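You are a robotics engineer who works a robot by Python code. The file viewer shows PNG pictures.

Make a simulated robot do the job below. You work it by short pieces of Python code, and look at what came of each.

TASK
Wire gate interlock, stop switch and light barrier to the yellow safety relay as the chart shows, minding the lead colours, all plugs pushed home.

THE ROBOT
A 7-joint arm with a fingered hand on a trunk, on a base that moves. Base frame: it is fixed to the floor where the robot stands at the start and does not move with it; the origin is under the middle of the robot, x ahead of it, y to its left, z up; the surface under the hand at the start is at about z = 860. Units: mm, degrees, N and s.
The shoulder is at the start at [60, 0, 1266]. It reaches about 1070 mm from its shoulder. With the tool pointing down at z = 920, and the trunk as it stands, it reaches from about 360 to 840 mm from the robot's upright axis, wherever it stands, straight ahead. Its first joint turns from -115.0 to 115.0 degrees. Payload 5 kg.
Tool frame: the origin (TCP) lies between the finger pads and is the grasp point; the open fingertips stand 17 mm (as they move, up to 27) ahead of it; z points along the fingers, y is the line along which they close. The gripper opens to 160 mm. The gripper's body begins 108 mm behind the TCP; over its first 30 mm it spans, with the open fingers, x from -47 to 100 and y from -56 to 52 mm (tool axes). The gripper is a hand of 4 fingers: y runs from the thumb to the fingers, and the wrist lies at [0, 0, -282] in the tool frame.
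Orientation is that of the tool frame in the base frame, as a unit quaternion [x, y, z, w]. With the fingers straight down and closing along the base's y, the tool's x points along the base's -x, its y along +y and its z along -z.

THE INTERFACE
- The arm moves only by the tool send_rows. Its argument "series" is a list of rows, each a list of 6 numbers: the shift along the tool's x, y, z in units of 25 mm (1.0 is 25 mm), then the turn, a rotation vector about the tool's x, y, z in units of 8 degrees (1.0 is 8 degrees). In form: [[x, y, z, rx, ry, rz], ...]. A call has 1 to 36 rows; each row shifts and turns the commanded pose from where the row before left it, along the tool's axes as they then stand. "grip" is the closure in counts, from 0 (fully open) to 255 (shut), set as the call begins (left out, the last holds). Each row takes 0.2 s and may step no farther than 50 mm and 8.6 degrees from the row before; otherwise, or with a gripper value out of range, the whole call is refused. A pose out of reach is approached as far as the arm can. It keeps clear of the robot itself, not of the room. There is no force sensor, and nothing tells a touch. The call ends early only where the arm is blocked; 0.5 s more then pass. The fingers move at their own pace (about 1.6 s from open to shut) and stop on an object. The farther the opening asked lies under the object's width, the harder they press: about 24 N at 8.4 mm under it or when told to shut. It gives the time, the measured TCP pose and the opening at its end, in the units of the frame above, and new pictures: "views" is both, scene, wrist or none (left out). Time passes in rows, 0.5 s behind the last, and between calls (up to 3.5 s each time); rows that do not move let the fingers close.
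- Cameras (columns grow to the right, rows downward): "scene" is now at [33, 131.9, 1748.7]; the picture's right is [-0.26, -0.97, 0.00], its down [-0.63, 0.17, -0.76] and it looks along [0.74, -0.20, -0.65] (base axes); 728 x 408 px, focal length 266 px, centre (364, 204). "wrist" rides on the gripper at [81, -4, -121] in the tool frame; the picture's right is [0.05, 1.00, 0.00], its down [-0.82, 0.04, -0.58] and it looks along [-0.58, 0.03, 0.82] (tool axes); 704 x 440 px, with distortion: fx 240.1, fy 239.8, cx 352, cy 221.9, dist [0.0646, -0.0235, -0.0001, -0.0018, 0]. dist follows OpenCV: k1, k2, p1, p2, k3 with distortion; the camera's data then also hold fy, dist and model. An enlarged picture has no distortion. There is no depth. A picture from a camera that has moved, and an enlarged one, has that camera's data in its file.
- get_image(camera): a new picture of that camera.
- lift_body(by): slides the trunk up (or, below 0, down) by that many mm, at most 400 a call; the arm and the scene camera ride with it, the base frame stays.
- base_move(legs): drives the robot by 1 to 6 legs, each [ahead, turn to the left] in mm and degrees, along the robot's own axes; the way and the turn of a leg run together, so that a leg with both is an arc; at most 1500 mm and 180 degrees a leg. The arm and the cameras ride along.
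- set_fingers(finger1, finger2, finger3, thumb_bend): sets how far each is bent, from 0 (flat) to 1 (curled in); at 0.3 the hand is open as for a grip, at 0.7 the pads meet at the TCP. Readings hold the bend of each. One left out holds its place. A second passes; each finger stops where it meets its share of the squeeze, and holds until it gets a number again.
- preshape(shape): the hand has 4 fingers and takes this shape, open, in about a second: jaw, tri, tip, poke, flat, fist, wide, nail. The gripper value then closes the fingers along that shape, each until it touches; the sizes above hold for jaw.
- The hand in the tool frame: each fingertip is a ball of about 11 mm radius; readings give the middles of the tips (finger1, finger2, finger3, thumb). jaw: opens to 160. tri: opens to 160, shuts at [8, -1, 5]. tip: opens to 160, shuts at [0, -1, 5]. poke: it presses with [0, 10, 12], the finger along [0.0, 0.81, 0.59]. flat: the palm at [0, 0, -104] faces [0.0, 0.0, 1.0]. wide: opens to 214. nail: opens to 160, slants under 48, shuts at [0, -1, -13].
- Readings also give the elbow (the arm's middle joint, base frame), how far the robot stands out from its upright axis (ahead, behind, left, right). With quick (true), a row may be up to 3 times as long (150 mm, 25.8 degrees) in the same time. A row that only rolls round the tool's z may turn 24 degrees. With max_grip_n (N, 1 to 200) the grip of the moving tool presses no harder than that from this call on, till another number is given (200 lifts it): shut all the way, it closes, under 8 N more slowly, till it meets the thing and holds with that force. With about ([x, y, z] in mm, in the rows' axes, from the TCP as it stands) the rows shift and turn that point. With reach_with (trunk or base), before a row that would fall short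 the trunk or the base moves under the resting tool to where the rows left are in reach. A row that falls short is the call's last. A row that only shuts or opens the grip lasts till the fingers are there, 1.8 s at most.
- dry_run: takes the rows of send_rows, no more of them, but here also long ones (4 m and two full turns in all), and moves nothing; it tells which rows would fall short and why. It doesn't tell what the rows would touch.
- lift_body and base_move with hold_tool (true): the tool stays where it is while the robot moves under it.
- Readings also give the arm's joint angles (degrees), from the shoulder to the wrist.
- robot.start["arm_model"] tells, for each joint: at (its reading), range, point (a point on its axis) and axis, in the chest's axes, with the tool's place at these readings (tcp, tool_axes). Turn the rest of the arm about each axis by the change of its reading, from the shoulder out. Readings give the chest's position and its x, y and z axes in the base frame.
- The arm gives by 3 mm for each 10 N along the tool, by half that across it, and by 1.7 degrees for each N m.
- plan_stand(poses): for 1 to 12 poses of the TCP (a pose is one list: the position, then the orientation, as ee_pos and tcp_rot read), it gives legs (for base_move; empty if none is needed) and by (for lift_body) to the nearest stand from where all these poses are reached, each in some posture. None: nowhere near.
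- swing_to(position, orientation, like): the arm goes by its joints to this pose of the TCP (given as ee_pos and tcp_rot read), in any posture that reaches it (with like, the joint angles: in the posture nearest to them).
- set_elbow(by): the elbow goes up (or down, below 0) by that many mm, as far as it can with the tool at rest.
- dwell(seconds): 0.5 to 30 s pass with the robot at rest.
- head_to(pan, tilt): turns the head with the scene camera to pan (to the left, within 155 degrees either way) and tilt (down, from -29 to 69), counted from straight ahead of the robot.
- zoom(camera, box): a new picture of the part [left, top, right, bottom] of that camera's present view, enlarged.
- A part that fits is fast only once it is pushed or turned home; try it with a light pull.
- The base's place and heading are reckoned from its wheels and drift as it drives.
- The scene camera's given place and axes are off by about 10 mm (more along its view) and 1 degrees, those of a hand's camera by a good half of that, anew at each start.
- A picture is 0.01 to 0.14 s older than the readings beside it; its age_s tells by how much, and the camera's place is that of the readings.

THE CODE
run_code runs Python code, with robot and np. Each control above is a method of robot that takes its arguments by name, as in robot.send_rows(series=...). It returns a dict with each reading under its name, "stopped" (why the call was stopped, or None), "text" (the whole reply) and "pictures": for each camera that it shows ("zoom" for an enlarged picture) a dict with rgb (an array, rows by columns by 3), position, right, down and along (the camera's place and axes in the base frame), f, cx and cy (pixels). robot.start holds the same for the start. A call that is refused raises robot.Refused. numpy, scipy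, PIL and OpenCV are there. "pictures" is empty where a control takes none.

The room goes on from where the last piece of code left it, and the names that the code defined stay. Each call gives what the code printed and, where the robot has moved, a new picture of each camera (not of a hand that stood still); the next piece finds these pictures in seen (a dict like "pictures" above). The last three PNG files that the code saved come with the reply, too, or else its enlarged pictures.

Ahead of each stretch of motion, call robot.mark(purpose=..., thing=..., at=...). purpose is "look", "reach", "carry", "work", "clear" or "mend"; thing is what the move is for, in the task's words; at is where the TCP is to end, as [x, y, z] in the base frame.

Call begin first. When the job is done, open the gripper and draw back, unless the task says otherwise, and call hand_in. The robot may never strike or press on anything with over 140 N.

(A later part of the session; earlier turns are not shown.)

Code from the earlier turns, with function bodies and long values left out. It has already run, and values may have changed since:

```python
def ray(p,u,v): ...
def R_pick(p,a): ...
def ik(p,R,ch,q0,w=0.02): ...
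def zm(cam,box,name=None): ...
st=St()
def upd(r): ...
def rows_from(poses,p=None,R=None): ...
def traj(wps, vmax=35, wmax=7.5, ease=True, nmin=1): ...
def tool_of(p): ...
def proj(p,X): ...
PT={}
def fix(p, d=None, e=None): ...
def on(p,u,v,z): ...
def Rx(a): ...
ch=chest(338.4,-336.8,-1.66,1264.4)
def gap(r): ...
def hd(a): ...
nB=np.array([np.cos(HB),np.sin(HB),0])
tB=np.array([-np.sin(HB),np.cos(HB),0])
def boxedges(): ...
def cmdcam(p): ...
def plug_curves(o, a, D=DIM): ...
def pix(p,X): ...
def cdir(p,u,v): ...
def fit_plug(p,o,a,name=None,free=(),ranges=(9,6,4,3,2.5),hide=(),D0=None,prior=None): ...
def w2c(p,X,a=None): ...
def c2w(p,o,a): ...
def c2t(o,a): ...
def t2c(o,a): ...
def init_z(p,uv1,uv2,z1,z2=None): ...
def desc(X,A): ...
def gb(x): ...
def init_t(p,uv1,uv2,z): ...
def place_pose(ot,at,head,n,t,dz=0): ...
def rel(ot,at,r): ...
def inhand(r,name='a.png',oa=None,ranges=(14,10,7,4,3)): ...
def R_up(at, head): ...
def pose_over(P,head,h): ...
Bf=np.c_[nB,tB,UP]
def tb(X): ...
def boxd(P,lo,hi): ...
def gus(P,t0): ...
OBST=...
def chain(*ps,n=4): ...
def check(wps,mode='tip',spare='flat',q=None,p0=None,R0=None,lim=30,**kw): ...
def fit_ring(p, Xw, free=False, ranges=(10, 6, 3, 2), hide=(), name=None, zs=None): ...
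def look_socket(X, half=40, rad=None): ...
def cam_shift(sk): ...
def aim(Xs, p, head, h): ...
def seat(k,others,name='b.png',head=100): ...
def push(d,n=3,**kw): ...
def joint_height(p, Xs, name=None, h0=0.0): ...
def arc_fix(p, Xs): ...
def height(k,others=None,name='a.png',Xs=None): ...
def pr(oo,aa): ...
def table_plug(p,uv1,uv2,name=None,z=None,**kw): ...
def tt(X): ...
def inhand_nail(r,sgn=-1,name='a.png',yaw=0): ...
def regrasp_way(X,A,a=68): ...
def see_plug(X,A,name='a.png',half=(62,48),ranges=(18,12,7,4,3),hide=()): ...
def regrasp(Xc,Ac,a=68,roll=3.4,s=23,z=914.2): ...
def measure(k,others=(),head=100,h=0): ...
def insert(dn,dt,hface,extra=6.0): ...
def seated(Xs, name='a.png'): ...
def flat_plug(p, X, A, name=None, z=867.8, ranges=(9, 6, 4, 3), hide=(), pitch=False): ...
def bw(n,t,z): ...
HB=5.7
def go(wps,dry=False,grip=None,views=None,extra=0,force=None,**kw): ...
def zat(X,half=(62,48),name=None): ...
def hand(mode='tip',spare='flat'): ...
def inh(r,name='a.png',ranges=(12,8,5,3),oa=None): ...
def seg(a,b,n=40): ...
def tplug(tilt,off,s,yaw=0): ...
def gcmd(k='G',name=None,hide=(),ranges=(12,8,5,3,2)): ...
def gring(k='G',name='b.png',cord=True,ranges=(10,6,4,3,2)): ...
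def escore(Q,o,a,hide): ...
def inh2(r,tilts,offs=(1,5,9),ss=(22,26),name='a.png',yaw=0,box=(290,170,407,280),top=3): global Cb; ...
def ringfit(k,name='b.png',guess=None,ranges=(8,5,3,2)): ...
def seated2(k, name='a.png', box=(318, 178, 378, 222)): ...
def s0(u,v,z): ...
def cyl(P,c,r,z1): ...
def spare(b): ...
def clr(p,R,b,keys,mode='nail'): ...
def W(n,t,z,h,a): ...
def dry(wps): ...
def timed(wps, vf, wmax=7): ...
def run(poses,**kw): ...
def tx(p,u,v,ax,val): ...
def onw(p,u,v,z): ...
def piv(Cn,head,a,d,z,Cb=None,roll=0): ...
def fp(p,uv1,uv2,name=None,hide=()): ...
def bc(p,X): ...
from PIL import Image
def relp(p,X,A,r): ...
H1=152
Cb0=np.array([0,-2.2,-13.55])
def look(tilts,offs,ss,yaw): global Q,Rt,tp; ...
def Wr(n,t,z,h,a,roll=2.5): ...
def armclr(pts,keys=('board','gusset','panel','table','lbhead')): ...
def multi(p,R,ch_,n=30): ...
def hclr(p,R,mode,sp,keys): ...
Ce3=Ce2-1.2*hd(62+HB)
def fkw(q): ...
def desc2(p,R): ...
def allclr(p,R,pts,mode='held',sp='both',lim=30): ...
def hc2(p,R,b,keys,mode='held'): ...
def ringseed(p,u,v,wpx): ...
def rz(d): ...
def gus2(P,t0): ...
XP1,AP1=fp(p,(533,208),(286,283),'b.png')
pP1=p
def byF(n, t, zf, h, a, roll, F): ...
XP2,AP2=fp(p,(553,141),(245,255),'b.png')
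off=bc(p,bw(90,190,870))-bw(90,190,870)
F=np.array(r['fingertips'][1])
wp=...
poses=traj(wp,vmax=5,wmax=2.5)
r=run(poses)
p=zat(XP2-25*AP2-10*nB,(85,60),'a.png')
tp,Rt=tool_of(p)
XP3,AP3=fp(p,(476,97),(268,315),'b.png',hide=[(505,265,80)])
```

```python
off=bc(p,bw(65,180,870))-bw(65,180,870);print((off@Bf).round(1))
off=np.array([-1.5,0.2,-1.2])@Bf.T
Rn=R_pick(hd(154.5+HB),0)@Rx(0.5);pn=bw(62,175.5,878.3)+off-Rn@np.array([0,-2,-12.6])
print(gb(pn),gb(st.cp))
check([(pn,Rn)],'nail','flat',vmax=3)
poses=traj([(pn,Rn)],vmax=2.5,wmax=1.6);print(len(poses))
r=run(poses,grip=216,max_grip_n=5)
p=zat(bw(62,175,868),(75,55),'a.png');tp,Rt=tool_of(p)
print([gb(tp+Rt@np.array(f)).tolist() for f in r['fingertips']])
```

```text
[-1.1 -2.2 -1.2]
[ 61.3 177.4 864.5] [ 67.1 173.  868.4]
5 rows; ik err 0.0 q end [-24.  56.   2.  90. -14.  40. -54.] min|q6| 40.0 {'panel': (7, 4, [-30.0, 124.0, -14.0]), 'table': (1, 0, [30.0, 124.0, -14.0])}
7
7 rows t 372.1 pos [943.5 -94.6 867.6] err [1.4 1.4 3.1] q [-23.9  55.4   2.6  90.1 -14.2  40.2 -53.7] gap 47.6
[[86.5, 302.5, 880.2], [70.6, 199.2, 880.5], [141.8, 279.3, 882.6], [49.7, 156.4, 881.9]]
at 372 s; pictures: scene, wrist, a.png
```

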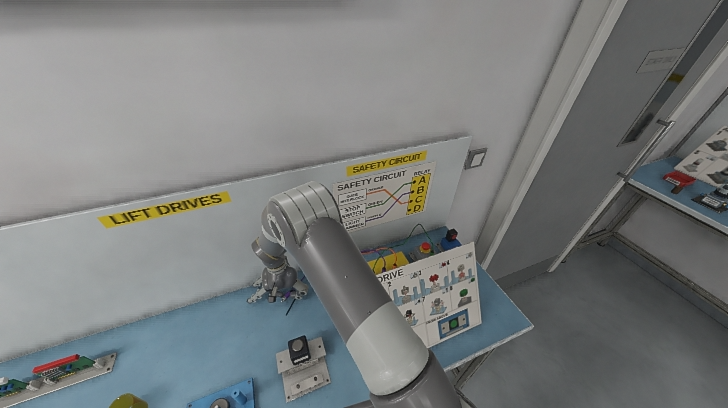

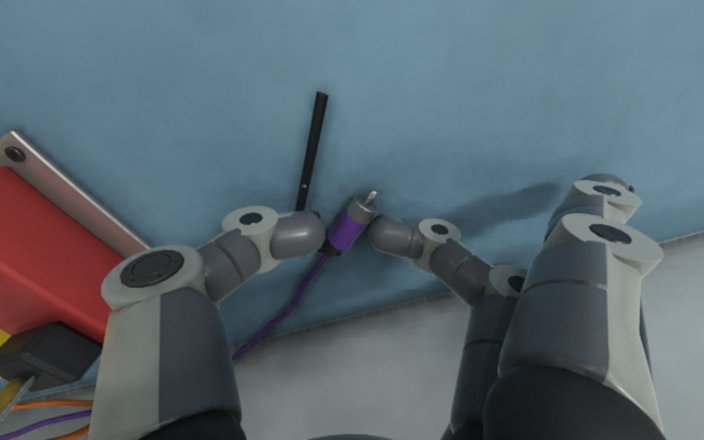

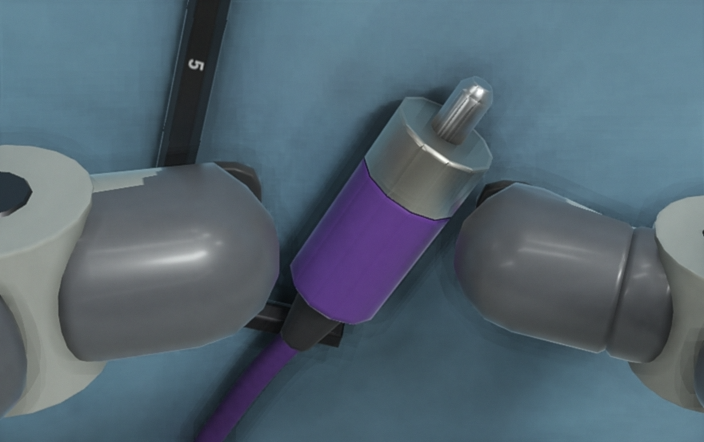

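```python
XP4,AP4=fp(p,(478,85),(292,343),'b.png',hide=[(535,260,82),(195,260,90)]);relp(p,XP4,AP4,r)
print('relief end',gb(XP4-45.6*AP4),'key long',gb(on(p,208,2,862.5)),gb(on(p,176,160,862.5)),'short',gb(on(p,255,316,862.5)),gb(on(p,340,333,862.5)))
print(gb(tp),gb(st.cp))
```

```text
face [932.5 -80.4 867.8] head 132.5 up 0.0 rms 0.81 face [ 53.3 193.9 867.8] pinch [ 66.5 176.2 867.8]
tip 1 s 6.1 lat 17.1 z 880.5
tip 3 s 27.8 lat -25.3 z 881.9
hand heading 160.2 plug 132.5
relief end [ 80.6 157.3 867.8] key long [ 25.2 170.  862.5] [ 45.6 153.6 862.5] short [ 77.8 150.6 862.5] [ 86.7 162.2 862.5]
[ 61.1 179.  867.9] [ 61.3 177.4 864.5]
at 372 s; pictures: b.png
```

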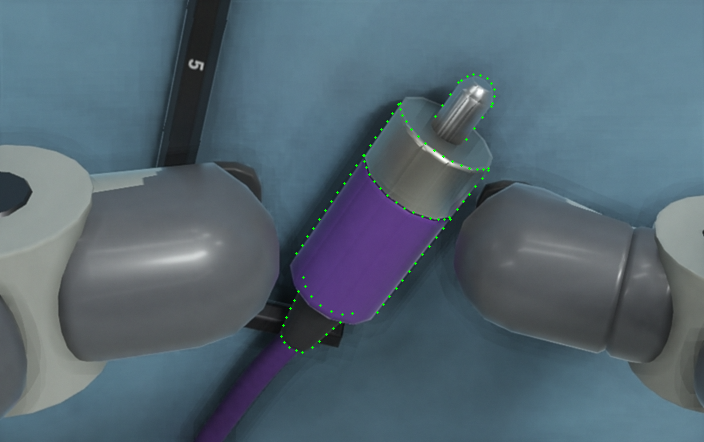

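```python
inh2(r,(90,),offs=(9,11,13),ss=(17,),yaw=27,top=3)
```

```text
13.6 pinch s -15.6 off [  8.5  -0.5 -24.1] tilt 71.4 yaw 33.4
13.5 pinch s -17.0 off [  7.3   0.3 -18.5] tilt 67.8 yaw 32.0
11.2 pinch s -14.8 off [  4.   -1.9 -19.6] tilt 81.6 yaw 29.5
face [ 5.08  7.43 13.18] pinch s -16.3 off [  8.1  -0.  -21.8] tilt 69.7 yaw 33.2 rms 0.49
at 372 s; pictures: a.png
```

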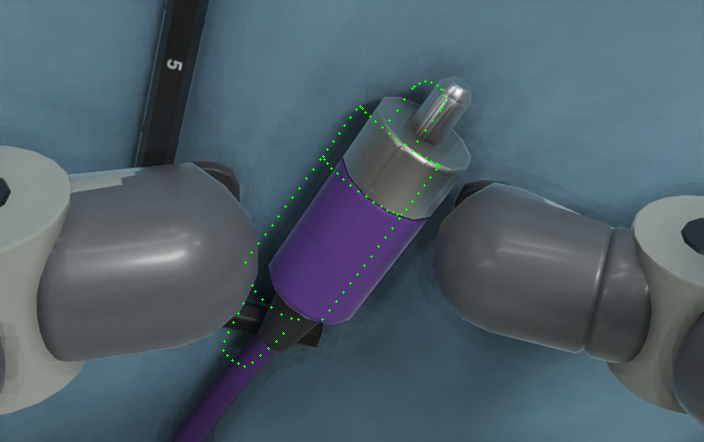

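```python
o,a=w2c(p,XP4,AP4);o,a,D,rms=fit_plug(p,o,a,'a.png',ranges=(5,4,3,2.5),hide=[(535,260,82),(195,260,90)])
print(rel(*c2t(o,a),r),rms)
tp,Rt=tool_of(p);ot_,at_=c2t(o,a);print([gb(tp+Rt@(ot_-s*at_)) for s in (0,17,32)])
```

```text
pinch s -16.1 off [  2.4  -4.1 -15.2] tilt 89.1 yaw 28.0 0.3754087323362008
[array([ 54.6, 193.4, 865.8]), array([ 64.7, 179.7, 866. ]), array([ 73.6, 167.7, 866.2])]
at 372 s; pictures: a.png
```

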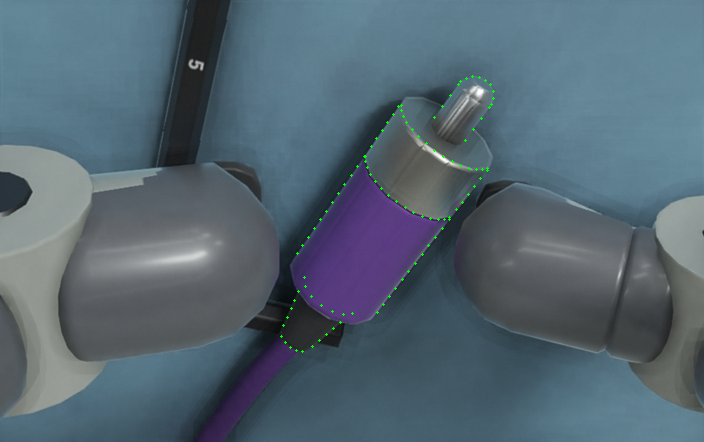

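```python
F2=st.cp+st.cR@np.array(r['fingertips'][1])
Rn=R_pick(hd(150+HB),0)@Rx(0.5)
pn=F2+2.5*hd(217+HB)-3.0*AP4-Rn@np.array(r['fingertips'][1]);pn[2]=st.cp[2]-3.0
print(gb(pn),gb(st.cp))
poses=traj([(pn,Rn)],vmax=2.5,wmax=1.6);print(len(poses))
r=run(poses,grip=222,max_grip_n=5);print(r['fingertips'])
p=zat(bw(60,175,868),(75,55),'a.png');tp,Rt=tool_of(p)
print([gb(tp+Rt@np.array(f)).tolist() for f in r['fingertips']])
```

```text
[ 59.6 174.3 861.5] [ 61.3 177.4 864.5]
5
5 rows t 373.5 pos [ 942.7 -101.2  864.5] err [ 2.1 -1.9  3. ] q [-24.1  55.7   1.8  90.2 -12.7  39.9 -50.4] gap 44.4
[[30.3, 124.5, -14.9], [0.5, 21.2, -11.0], [-29.8, 121.9, -12.4], [0.3, -23.1, -14.3]]
[[96.8, 297.8, 878.7], [71.0, 193.4, 874.7], [147.5, 265.5, 875.9], [49.0, 155.0, 878.0]]
at 374 s; pictures: scene, wrist, a.png
```

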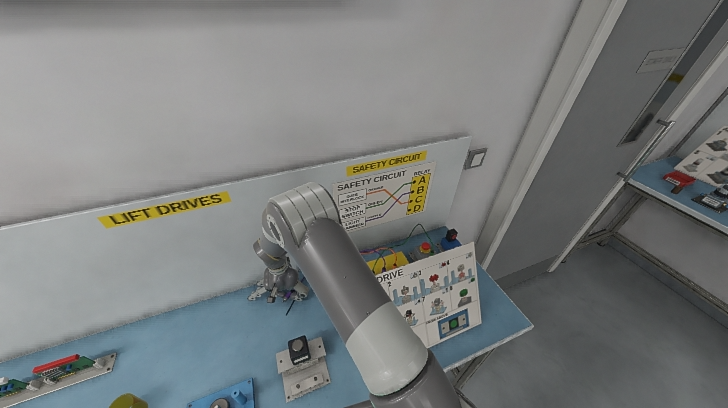

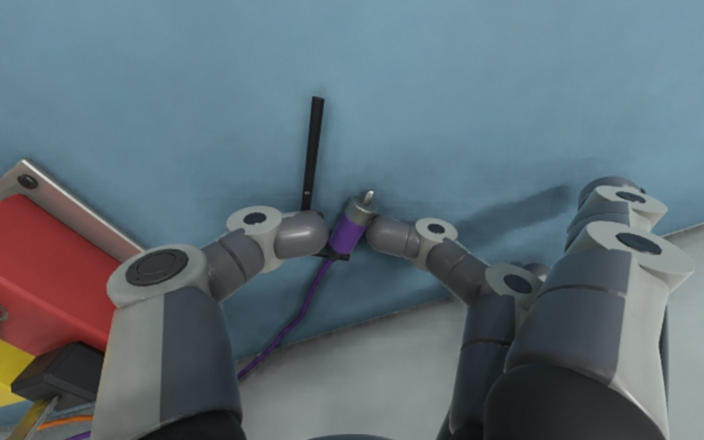

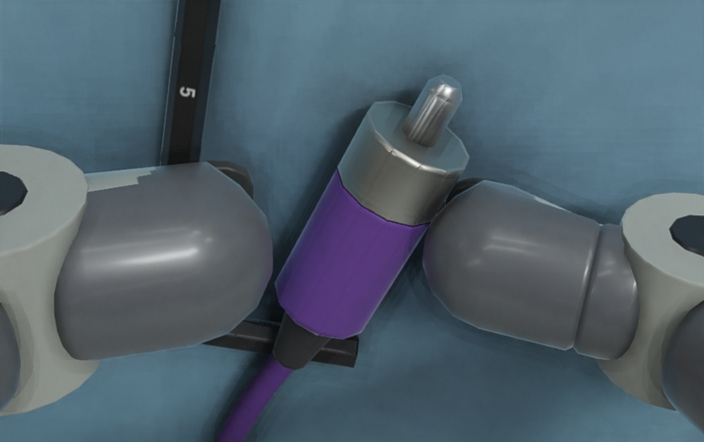

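```python
XP5,AP5=fp(p,(446,84),(289,362),'b.png',hide=[(505,255,82),(190,260,90)]);relp(p,XP5,AP5,r)
print('key long',gb(on(p,200,2,862.5)),gb(on(p,180,160,862.5)),'short',gb(on(p,255,336,862.5)),gb(on(p,355,352,862.5)))
```

```text
face [931.4 -84.6 867.8] head 133.3 up 0.0 rms 0.81 face [ 51.8 189.8 867.8] pinch [ 65.3 172.4 867.8]
tip 1 s 8.8 lat 17.4 z 874.7
tip 3 s 25.9 lat -23.5 z 878.0
hand heading 155.7 plug 133.3
key long [ 23.7 171.6 862.5] [ 43.  155.9 862.5] short [ 77.3 148.3 862.5] [ 87.9 161.4 862.5]
at 374 s; pictures: b.png
```

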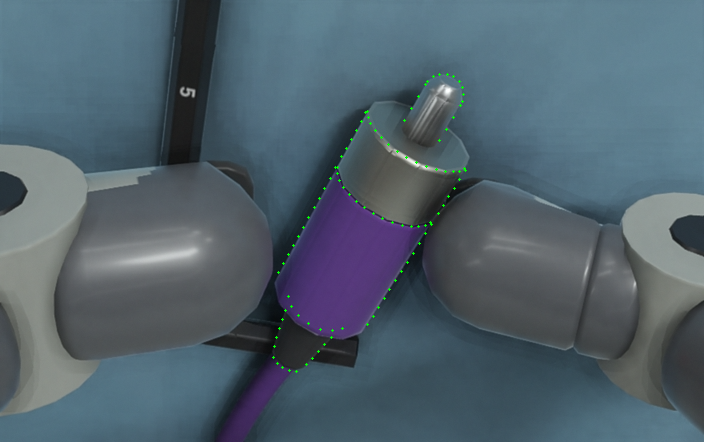

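```python
r=robot.send_rows(series=[[0.]*6],grip=255,max_grip_n=5);upd(r);print(r['time_s'],gap(r),r['bend'],r['fingertips'])
p=zat(bw(60,175,868),(75,55),'b.png')
inh2(r,(85,92),offs=(8,11),ss=(15,18),yaw=10,top=2)
```

```text
374.8 31.4 [0.1, 0.73, 0.1, 0.58] [[30.5, 115.0, -7.2], [0.2, 12.7, -13.1], [-30.0, 114.0, -5.4], [0.3, -18.7, -13.7]]
20.9 pinch s -16.4 off [ 0.5 -0.3 -9.1] tilt 86.8 yaw 2.7
20.9 pinch s -16.4 off [ 0.5 -0.3 -9.1] tilt 86.8 yaw 2.6
face [16.04 -1.9  -3.34] pinch s -16.4 off [ 0.5 -0.3 -9.1] tilt 86.8 yaw 2.6 rms 0.62
at 375 s; pictures: scene, wrist, b.png, a.png
```

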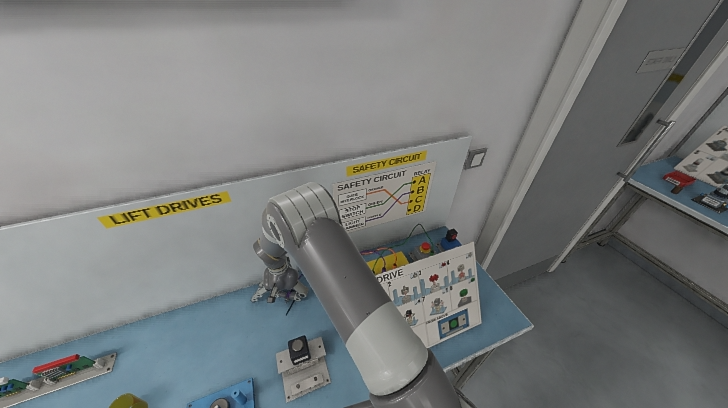

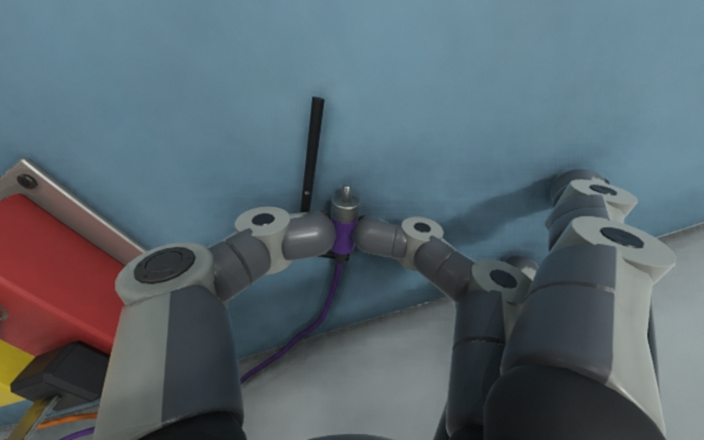

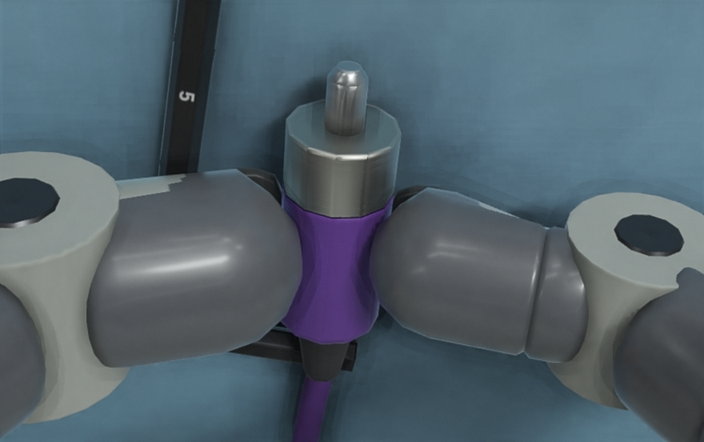

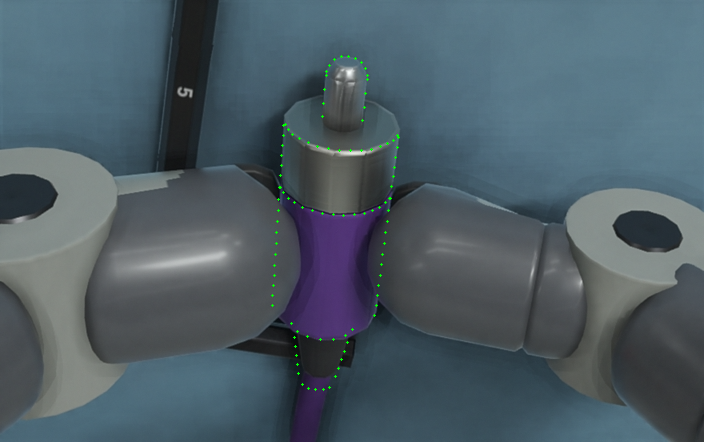

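```python
hov=piv(Ce3,H1,14,21,934,Cb0,1)
robot.mark(purpose='carry',thing='purple lead plug',at=[float(x) for x in hov[0]])
c=st.cp.copy();R_=st.cR.copy()
wps=[(c+[0,0,20]-2*nB,R_),Wr(25,152,910,151,4,0.5),Wr(-25,100,925,152,9,1),Wr(-50,55,925,152,13,1),hov]
check(wps,'held','both',lim=20)
poses=timed(wps,lambda p:7 if p[2]<882 else (22 if np.linalg.norm(p-hov[0])>18 else 10),wmax=4)
r=run(poses,grip=255,max_grip_n=5);print(r['fingertips'])
look((80,88,95),(7,10),(14,17),-2)
```

```text
9 rows; ik err 0.0 q end [ -1.  42.   9. 111. -10.  45. -75.] min|q6| 41.0 {'panel': (2, 0, [-30.0, 124.0, -14.0]), 'table': (-1, 0, [-30.0, 94.0, 5.0])}
13 rows t 378.1 pos [ 840.3 -249.5  921.2] err [ 2.7 -1.1  0.3] q [ -0.6  42.3   9.2 110.4  -9.3  45.9 -75.5] gap 31.3
[[30.3, 100.8, 1.0], [0.2, 12.7, -12.2], [-30.1, 105.2, 1.3], [0.0, -18.5, -14.4]]
18.6 pinch s -13.4 off [  2.6  -0.4 -16.4] tilt 81.1 yaw 0.4
18.6 pinch s -13.7 off [  2.3  -0.4 -15.8] tilt 81.6 yaw 0.5
18.5 pinch s -13.9 off [  2.2  -0.4 -15.2] tilt 81.9 yaw 0.7
face [10.84 -2.4   5.08] pinch s -13.5 off [  2.6  -0.4 -16.3] tilt 81.1 yaw 0.6 rms 0.97
0 [-67.6  40.6 920.6]
23 [-47.5  29.7 918.5]
32.75 [-39.   25.  917.6]
45.6 [-27.7  18.9 916.5]
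Cb [-54.9  32.7 935.8]
at 379 s; pictures: scene, wrist, a.png
```

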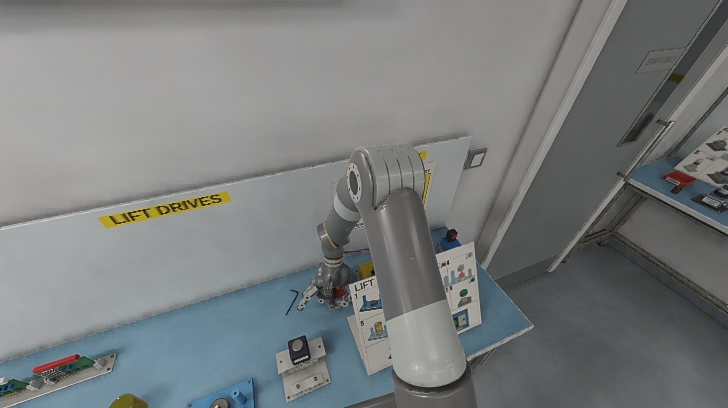

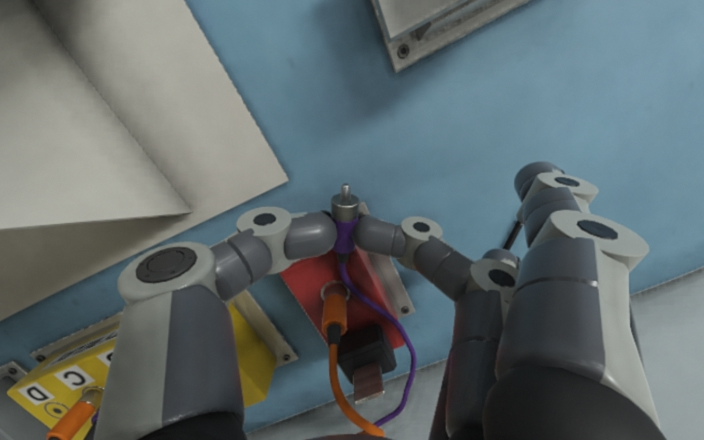

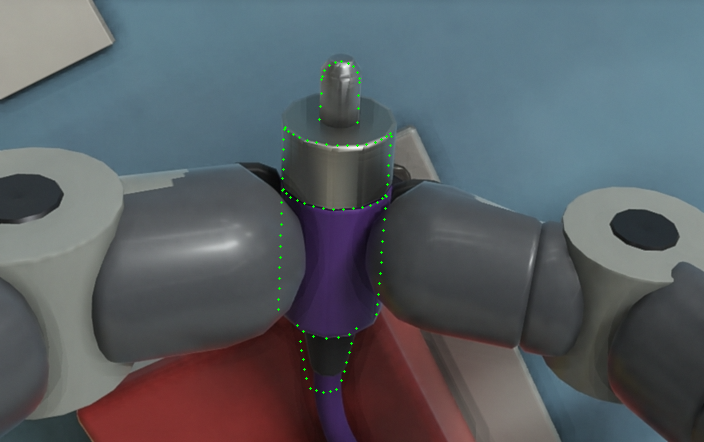

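```python
pv=[piv(Ce3,H1,16,20,924,Cb0,1.5),piv(Ce3,H1,19,19.5,916,Cb0,2),piv(Ce3,H1,26,19.3,908.7,Cb0,2.5)]
check(pv,'held','both',vmax=6)
OBST['splug']=lambda P:cyl(P,(0,-390),9,1000)
Cb=np.array([0,-2.5,-12.6])
for tl_ in (42,48):
  for h in (180,190,200,210,220):
    ot_,at_=tplug(tl_,10.3,25,-2);Rw=R_up(at_,h+HB);p0=PT['L']-Rw@ot_
    q,e,pts=ik(p0,Rw,ch,[48,60,0,86,-103,-64,-27])
    print(tl_,h,q.round(),round(e,1),allclr(p0,Rw,pts,'nail','both',lim=35))
```

```text
7 rows; ik err 0.0 q end [  4.  52.  11. 100. -11.  60. -84.] min|q6| 46.0 {'table': (11, 6, [-30.0, 94.0, 5.0]), 'gate': (10, 6, [0.0, 16.0, -12.0]), 'plugs': (28, 6, [-22.0, 25.0, -128.0])}
42 180 [ 50.  59.  -2.  86. -92. -46. -21.] 0.0 {'table': 26, 'stop': -8, 'estop': 5, 'lb': 12, 'splug': -12}
42 190 [ 51.  62.  -3.  79. -99. -56. -16.] 0.0 {'table': 26, 'stop': -1, 'estop': 17, 'lb': 12, 'lbhead': 31, 'splug': -5}
42 200 [  51.   66.   -4.   70. -104.  -66.  -12.] 0.0 {'table': 26, 'stop': 15, 'estop': 34, 'lb': 12, 'lbhead': 27, 'splug': 14}
42 210 [  52.   71.   -3.   59. -107.  -77.   -9.] 0.0 {'table': 26, 'stop': 23, 'lb': 12, 'lbhead': 22, 'splug': 26}
42 220 [  52.   78.   -2.   45. -109.  -90.   -4.] 0.0 {'table': 26, 'stop': 26, 'lb': 12, 'lbhead': 16}
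48 180 [ 54.  61.   1.  87. -86. -49. -29.] 0.0 {'table': 25, 'stop': -8, 'estop': 6, 'lb': 12, 'splug': -15}
48 190 [ 55.  64.   0.  79. -95. -58. -22.] 0.0 {'table': 25, 'stop': -3, 'estop': 19, 'lb': 12, 'lbhead': 31, 'splug': -2}
48 200 [  55.   68.   -0.   69. -101.  -69.  -16.] 0.0 {'table': 25, 'stop': 13, 'lb': 12, 'lbhead': 27, 'splug': 15}
48 210 [  55.   74.    0.   57. -104.  -81.  -10.] 0.0 {'table': 25, 'stop': 27, 'lb': 12, 'lbhead': 22, 'splug': 28}
48 220 [  55.   81.    1.   40. -106.  -95.   -2.] 0.0 {'table': 25, 'stop': 30, 'lb': 12, 'lbhead': 16}
at 379 s; pictures: none, as the robot has not moved
```

```python
robot.mark(purpose='work',thing='purple lead plug',at=[float(x) for x in pv[-1][0]])
poses=timed(pv,lambda p:6 if p[2]>912 else 3.0,wmax=3.0);print(len(poses))
r=run(poses,grip=255,max_grip_n=7);print(r['fingertips'])
look((32,40,48),(7,10),(22,26),-2)
```

```text
8
8 rows t 380.6 pos [ 838.7 -246.1  897.9] err [1.8 1.6 1.3] q [  4.3  51.8  11.8 100.3 -10.6  60.  -84.2] gap 31.3
[[30.0, 95.0, 4.0], [0.2, 12.7, -12.2], [-30.1, 93.5, 4.3], [0.0, -18.5, -14.4]]
22.4 pinch s -23.7 off [ 7.1 -0.6 -5.3] tilt 36.9 yaw 0.6
22.4 pinch s -23.7 off [ 7.1 -0.6 -5.3] tilt 36.9 yaw 0.6
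21.9 pinch s -23.7 off [ 7.  -0.5 -5.2] tilt 36.8 yaw 0.4
face [ 7.33 -2.11 10.91] pinch s -23.7 off [ 7.  -0.6 -5.2] tilt 36.8 yaw 0.6 rms 0.74
0 [-67.9  42.3 891.7]
23 [-50.4  31.7 902.1]
32.75 [-43.   27.2 906.5]
45.6 [-33.1  21.3 912.3]
Cb [-53.8  32.3 910.1]
at 381 s; pictures: scene, wrist, a.png
```

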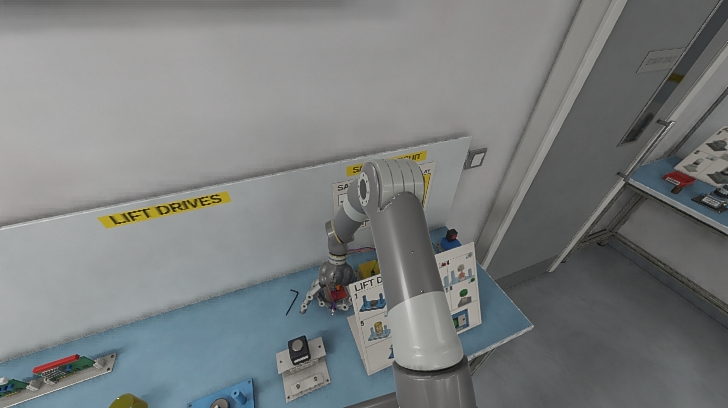

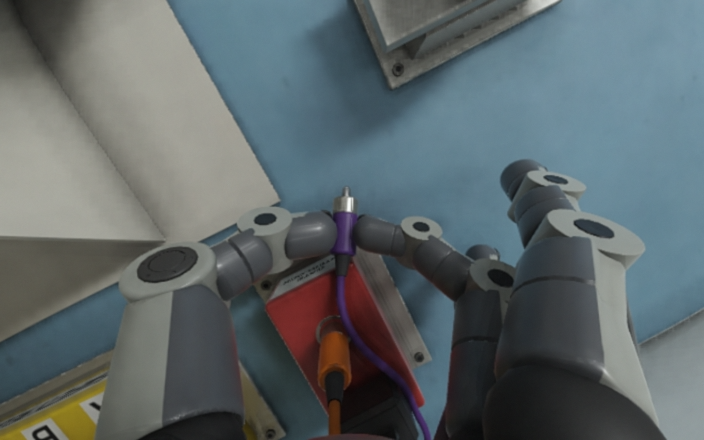

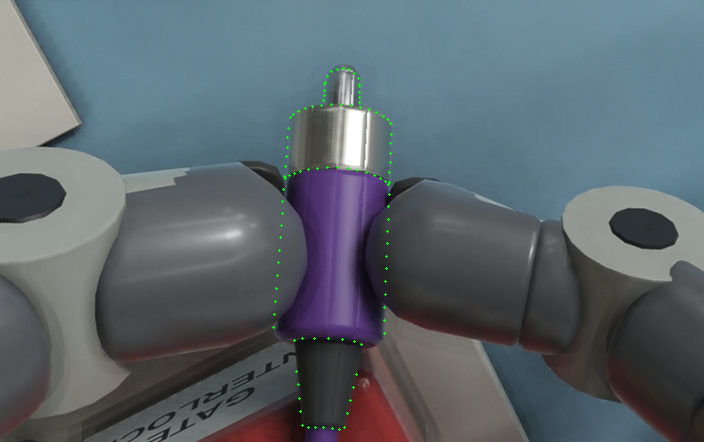

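```python
r=push(np.array([0,0,-1.3])-0.5*hd(H1+HB),1,grip=255,max_grip_n=7)
r=robot.send_rows(series=[[0.]*6],grip=255,max_grip_n=22);upd(r);print(r['time_s'],gap(r),r['bend'],r['fingertips'])
look((28,36),(7,10),(23,26),0)
c=st.cp.copy()
wps=[(c+[0,0,14]+4*hd(H1+HB),st.cR),Wr(-42,42,975,153,15,0),Wr(5,30,1035,158,-8,0),Wr(52,-50,1058,165,-33,0),Wr(64,-160,1066,176,-47,0)]
check(wps,'held','both',vmax=30,wmax=6.5)
print(robot.dry_run(series=rows_from(traj(wps,vmax=30,wmax=6.5)))['text'])
```

```text
t 381.3 None pos [ 838.4 -246.4  897.5] err [1.  1.5 2.2] tips [0.2, 12.7, -12.2] [0.0, -18.5, -14.4] 31.3 [0.17, 0.73, 0.17, 0.58]
382.0 30.7 [0.23, 0.73, 0.24, 0.58] [[30.2, 99.5, 2.6], [0.2, 12.7, -12.2], [-29.8, 99.3, 2.5], [-0.5, -18.0, -12.6]]
21.3 pinch s -23.4 off [ 6.5 -0.2 -4.3] tilt 33.7 yaw 0.4
21.3 pinch s -23.4 off [ 6.5 -0.2 -4.3] tilt 33.7 yaw 0.4
21.3 pinch s -23.4 off [ 6.5 -0.2 -4.3] tilt 33.8 yaw 0.4
face [ 6.48 -2.34 11.31] pinch s -23.4 off [ 6.4 -0.2 -4.3] tilt 33.9 yaw 0.3 rms 0.61
0 [-68.3  41.5 889.1]
23 [-51.2  31.3 900.6]
32.75 [-43.9  26.9 905.4]
45.6 [-34.4  21.2 911.8]
Cb [-54.6  32.4 907.4]
17 rows; ik err 0.0 q end [-13.  27. -29. 132. -32. -37. -45.] min|q6| 2.0 {'board': (21, 10, [85.0, -4.0, -122.0]), 'table': (22, 0, [-30.0, 94.0, 5.0]), 'gate': (17, 0, [0.0, 16.0, -12.0])}
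every row is in reach
fingertips at the last pose, as now bent (base frame): [[959.0, -334.0, 1043.0], [971.0, -420.0, 1075.0], [999.0, -333.0, 1087.0], [971.0, -451.0, 1075.0]]
at 382 s; pictures: scene, wrist, a.png
```

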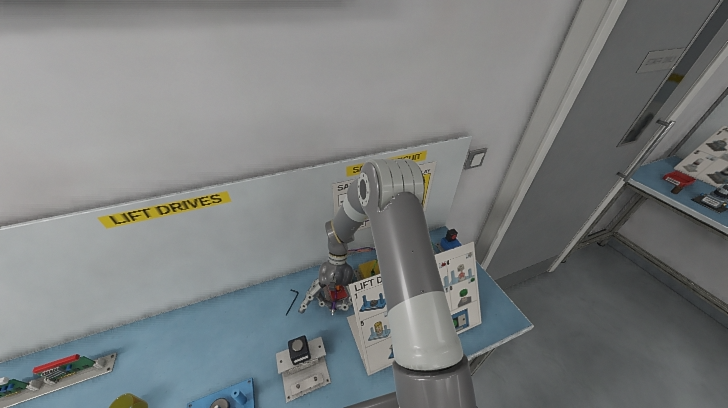

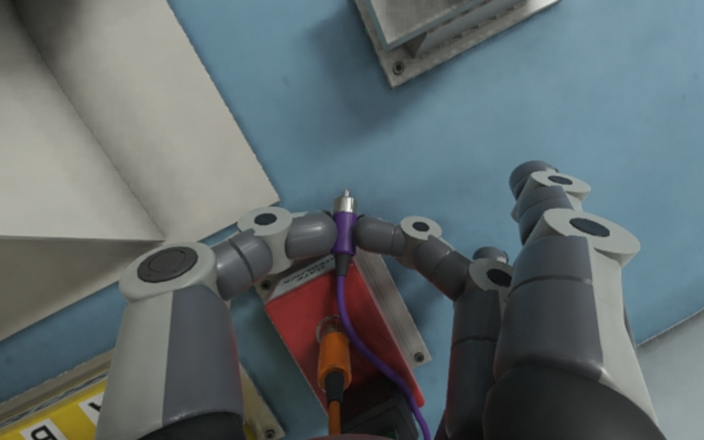

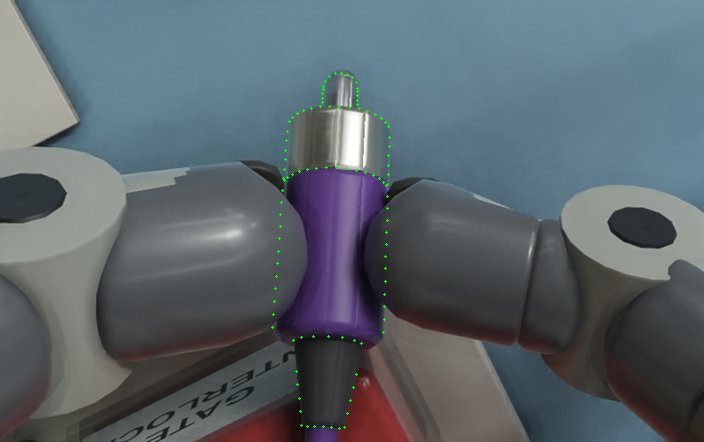

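```python
robot.mark(purpose='carry',thing='purple lead plug',at=[float(x) for x in PT['L']+[0,0,45]])
r=go(wps,vmax=30,wmax=6.5)
inh2(r,(34,42,48),offs=(8,11),ss=(22,25),yaw=-1,top=2)
Wp=robot.get_image(camera='wrist')['pictures']['wrist'];WpM=Wp;Image.fromarray(Wp['rgb']).resize((1408,880),Image.LANCZOS).save('b.png')
```

```text
t 385.9 pos [ 979.7 -435.  1062.4] err [ 1.5 -3.5 -3.6] rot err [0.36 0.08 0.33] q [-16.1  28.2 -32.8 132.1 -34.  -39.  -41.3] 
 bend [0.27, 0.73, 0.26, 0.59] tips [[29.5, 95.0, 3.6], [0.3, 13.2, -10.7], [-30.2, 95.5, 4.1], [-0.5, -18.0, -12.6]] gap 31.3 elbow [612.1, -306.4, 1588.2]
28.6 pinch s -22.3 off [ 7.3 -0.1 -6.8] tilt 42.9 yaw 1.1
28.5 pinch s -22.3 off [ 7.3 -0.1 -6.8] tilt 42.9 yaw 1.1
face [ 7.74 -1.88 11.47] pinch s -22.3 off [ 7.3 -0.1 -6.8] tilt 42.9 yaw 1.1 rms 0.54
at 386 s; pictures: scene, wrist, a.png, b.png
```

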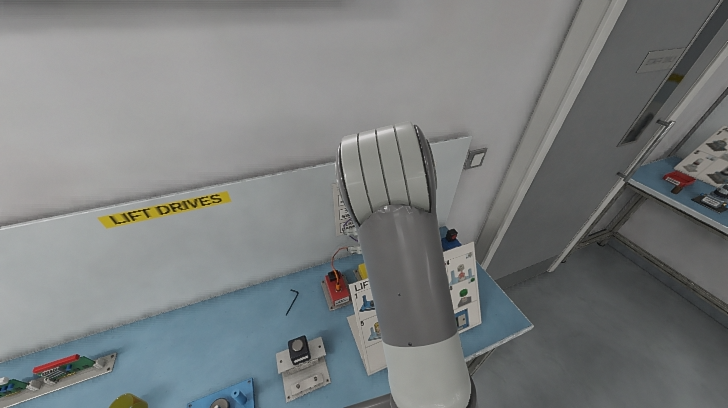

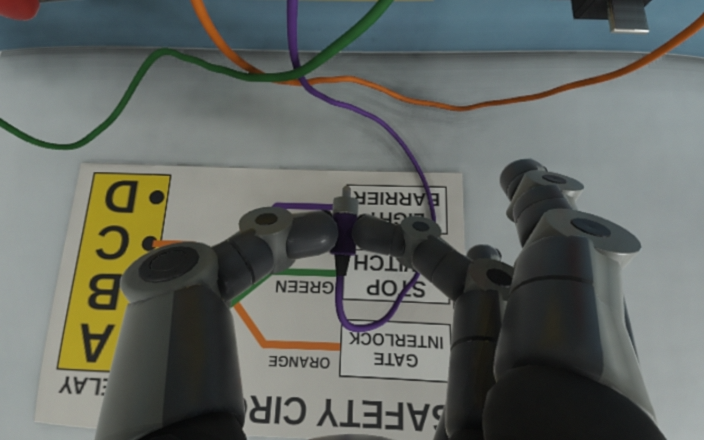

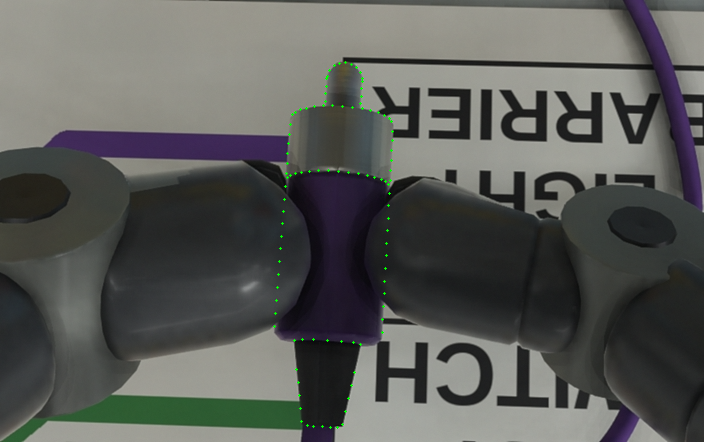

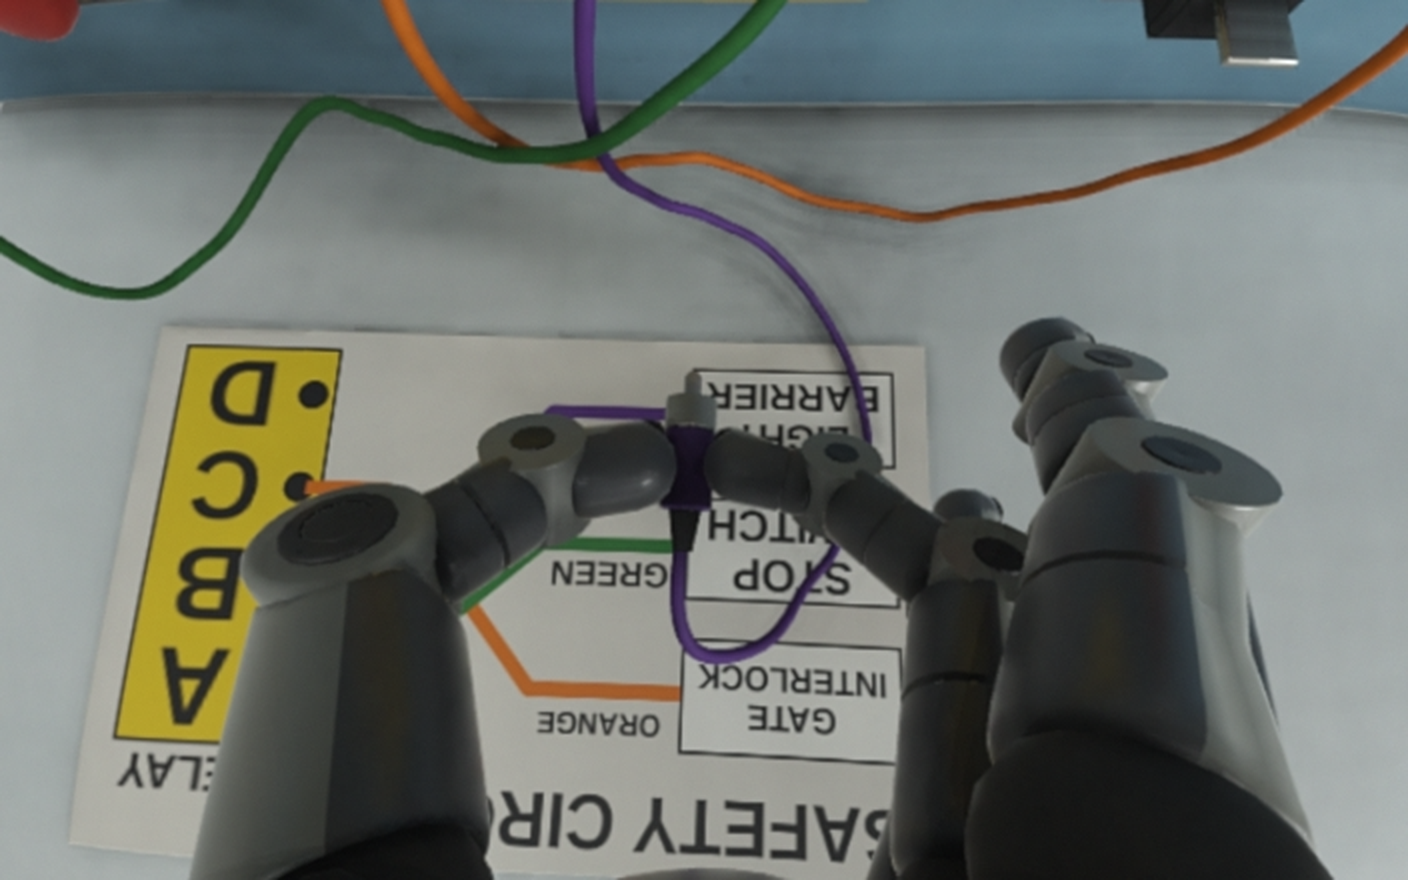

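```python
q_=fix(WpM)
for uv in ((65,146),(0,121),(163,51),(300,72),(352,330)):
    o_,d_=ray(q_,*uv);print(uv,[gb(o_+d_*((n-(o_-PT['G'])@nB)/(d_@nB))).round().tolist() for n in (30,60,100,150)])
pL,Rw=pose_over(PT['L'],207+HB,36)
wps=[Wr(72,-290,1082,194,-46,0),Wr(62,-410,1080,205,-45,0),(pL+30*nB+12*tB+[0,0,85],Rw),(pL+6*nB+[0,0,28],Rw),(pL,Rw)]
poses=traj(wps,vmax=28,wmax=6)
q=st.q.copy()
for i,(p_,Rq) in enumerate(poses):
    q,e,pts=ik(p_,Rq,ch,q,w=0.05)
    if i%2==0 or i==len(poses)-1: print(i,q.round(),round(e,1),gb(p_).round(),allclr(p_,Rq,pts,'held','bent',40))
print(robot.dry_run(series=rows_from(poses))['text'])
```

```text
(65, 146) [[30.0, -294.0, 1037.0], [60.0, -333.0, 1024.0], [100.0, -385.0, 1006.0], [150.0, -449.0, 984.0]]
(0, 121) [[30.0, -332.0, 1024.0], [60.0, -381.0, 1008.0], [100.0, -446.0, 986.0], [150.0, -528.0, 958.0]]
(163, 51) [[30.0, -255.0, 986.0], [60.0, -283.0, 959.0], [100.0, -320.0, 922.0], [150.0, -367.0, 877.0]]
(300, 72) [[30.0, -187.0, 995.0], [60.0, -196.0, 970.0], [100.0, -208.0, 937.0], [150.0, -222.0, 896.0]]
(352, 330) [[30.0, -157.0, 1115.0], [60.0, -158.0, 1123.0], [100.0, -159.0, 1134.0], [150.0, -160.0, 1148.0]]
0 [-14.  28. -33. 131. -39. -40. -39.] 0.0 [  66. -173. 1068.] {'board': 33}
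2 [ -4.  31. -33. 124. -56. -48. -29.] 0.0 [  71. -224. 1077.] {'board': 34}
4 [  4.  35. -34. 115. -67. -58. -21.] 0.0 [  73. -275. 1082.] {'board': 36}
6 [ 11.  40. -34. 105. -73. -68. -16.] 0.0 [  69. -327. 1082.] {'board': 36}
8 [ 18.  46. -33.  95. -76. -76. -12.] 0.0 [  65. -379. 1081.] {'board': 38}
10 [ 25.  51. -32.  84. -78. -83.  -8.] 0.0 [  59. -430. 1078.] {}
12 [ 30.  56. -31.  75. -78. -86.  -6.] 0.0 [  42. -482. 1059.] {'splug': 24}
14 [ 34.  61. -31.  71. -78. -87.  -7.] 0.0 [  23. -511. 1030.] {'splug': 36}
16 [ 36.  65. -30.  71. -76. -86. -12.] 0.0 [   3. -520.  980.] {'lbhead': 39, 'splug': 16}
18 [ 36.  68. -30.  70. -75. -85. -15.] 0.0 [  -3. -520.  953.] {'stop': 30, 'lb': 38, 'lbhead': 26, 'splug': 19}
every row is in reach
fingertips at the last pose, as now bent (base frame): [[883.0, -726.0, 926.0], [935.0, -789.0, 959.0], [920.0, -702.0, 967.0], [950.0, -816.0, 961.0]]
at 386 s; pictures: scene, wrist
```

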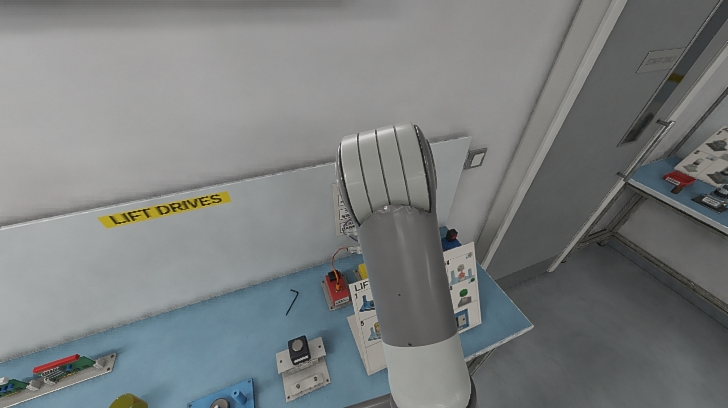

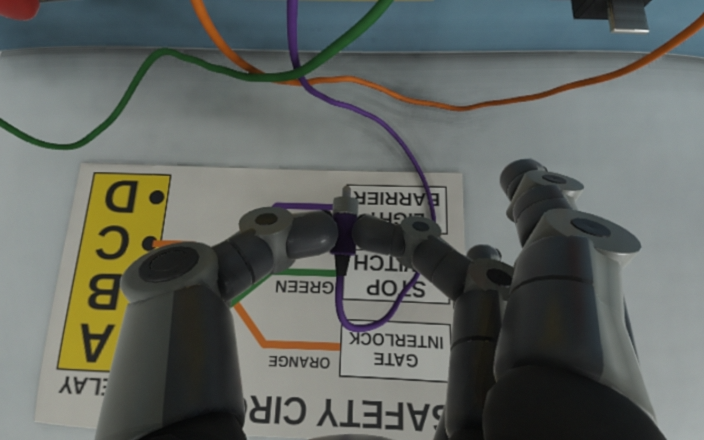

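```python
wps=[Wr(72,-290,1080,194,-46,0),Wr(62,-410,1076,205,-45,0),(pL+30*nB+12*tB+[0,0,82],Rw),(pL+8*nB+[0,0,30],Rw)]
r=go(wps,vmax=28,wmax=6)
inh2(r,(42,50,58),offs=(10,),ss=(21,24),yaw=0,top=2)
S=robot.get_image(camera='scene')['pictures']['scene'];u,v=proj(S,bw(40,-380,980))[0];p=zm('scene',[u-65,v-40,u+55,v+35],'c.png')
```

```text
t 389.9 pos [ 958.9 -796.1  981.3] err [ 3.3 -0.8 -1.3] rot err [ 0.12 -0.02 -0.25] q [ 37.4  64.5 -27.6  70.2 -79.  -84.3 -12. ] 
 bend [0.27, 0.73, 0.26, 0.59] tips [[29.5, 95.0, 3.6], [0.3, 13.2, -10.7], [-30.2, 95.5, 4.1], [-0.5, -18.0, -12.6]] gap 31.3 elbow [671.1, -581.9, 1397.9]
29.3 pinch s -21.6 off [ 7.4  0.1 -7.8] tilt 46.5 yaw 1.9
29.3 pinch s -21.6 off [ 7.4  0.1 -7.8] tilt 46.5 yaw 1.9
face [ 8.2  -1.82 11.03] pinch s -21.6 off [ 7.4  0.1 -7.8] tilt 46.5 yaw 1.9 rms 0.46
at 390 s; pictures: scene, wrist, a.png, c.png
```

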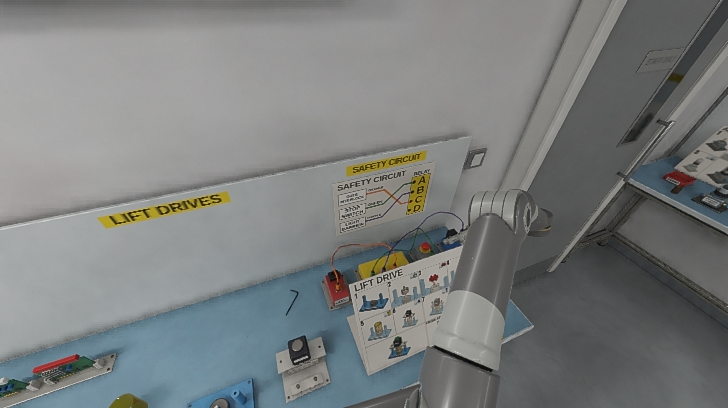

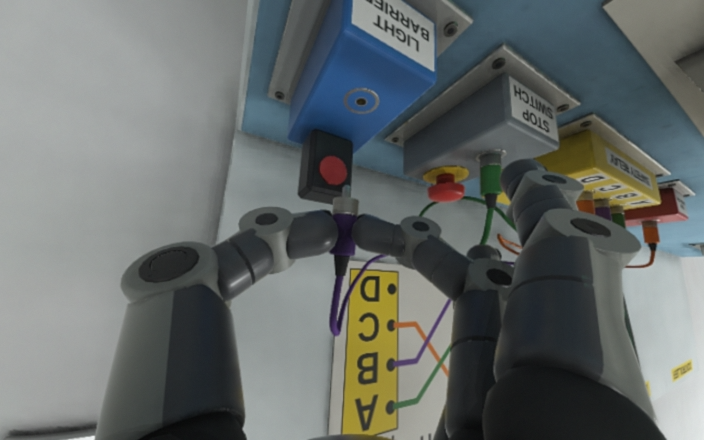

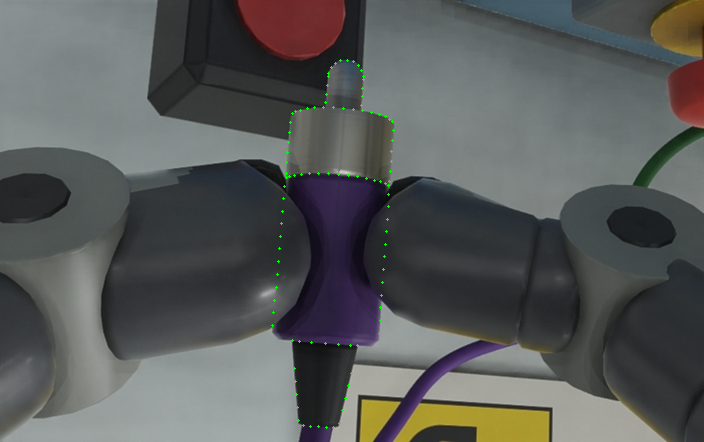

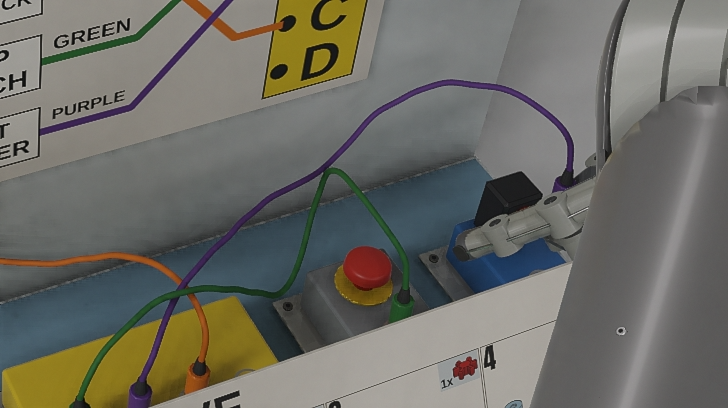

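```python
st.dsh=np.zeros(3)
Xs,p=ringfit('L')
pn,Rn=aim(Xs,p,207+HB,14.0)
print(gb(pn),gb(st.cp))
check([(pn+[0,0,18]+1*nB,Rn),(pn,Rn),(pn-[0,0,16],Rn)],'held','bent',vmax=8)
```

```text
by ring [-0.66  1.75  1.2 ]
pin-socket (n,t,z) [ 9.06 -2.05 55.87] lean (n,t) deg [-3.6 -0.7]
[  -5.  -518.   933.8] [   5.3 -519.8  982.6]
11 rows; ik err 0.0 q end [ 40.  71. -25.  70. -74. -83. -21.] min|q6| 83.0 {'table': (17, 10, [30.0, 94.0, 5.0]), 'stop': (17, 10, [-30.0, 94.0, 5.0]), 'lb': (10, 10, [0.0, 39.0, -18.0]), 'lbhead': (25, 6, [0.0, -36.0, -17.0]), 'splug': (16, 0, [-30.0, 94.0, 5.0])}
at 390 s; pictures: b.png
```

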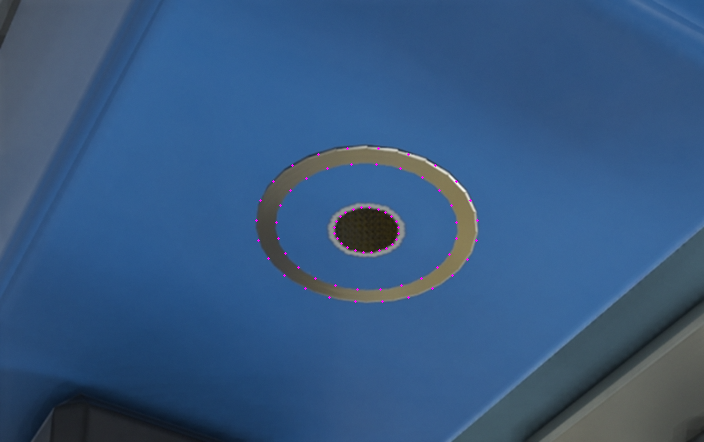

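```python
st.dsh=Xs-PT['L']
r=go([(pn+[0,0,16]+1*nB,Rn),(pn,Rn)],vmax=13,wmax=3)
inh2(r,(46,50),offs=(10,),ss=(21.5,),yaw=2,top=2)
Xs,p=ringfit('L')
pn,Rn=aim(Xs,p,207+HB,14.0)
```

```text
t 391.6 pos [ 948.  -793.8  931.6] err [ 2.9  0.7 -2.2] rot err [ 0.39  0.03 -0.11] q [ 40.1  69.1 -25.   70.9 -74.8 -83.2 -19.5] 
 bend [0.27, 0.73, 0.26, 0.59] tips [[29.5, 95.0, 3.6], [0.3, 13.2, -10.7], [-30.2, 95.5, 4.1], [-0.5, -18.0, -12.6]] gap 31.3 elbow [666.1, -601.2, 1370.4]
27.9 pinch s -21.6 off [ 7.3  0.1 -7.7] tilt 46.3 yaw 1.9
27.9 pinch s -21.6 off [ 7.3  0.1 -7.7] tilt 46.3 yaw 1.9
face [ 8.21 -1.81 10.97] pinch s -21.6 off [ 7.3  0.1 -7.7] tilt 46.3 yaw 1.9 rms 0.43
by ring [0.91 0.61 1.89]
pin-socket (n,t,z) [-2.3   2.6   6.28] lean (n,t) deg [0.1 0.3]
at 392 s; pictures: scene, wrist, a.png, b.png
```

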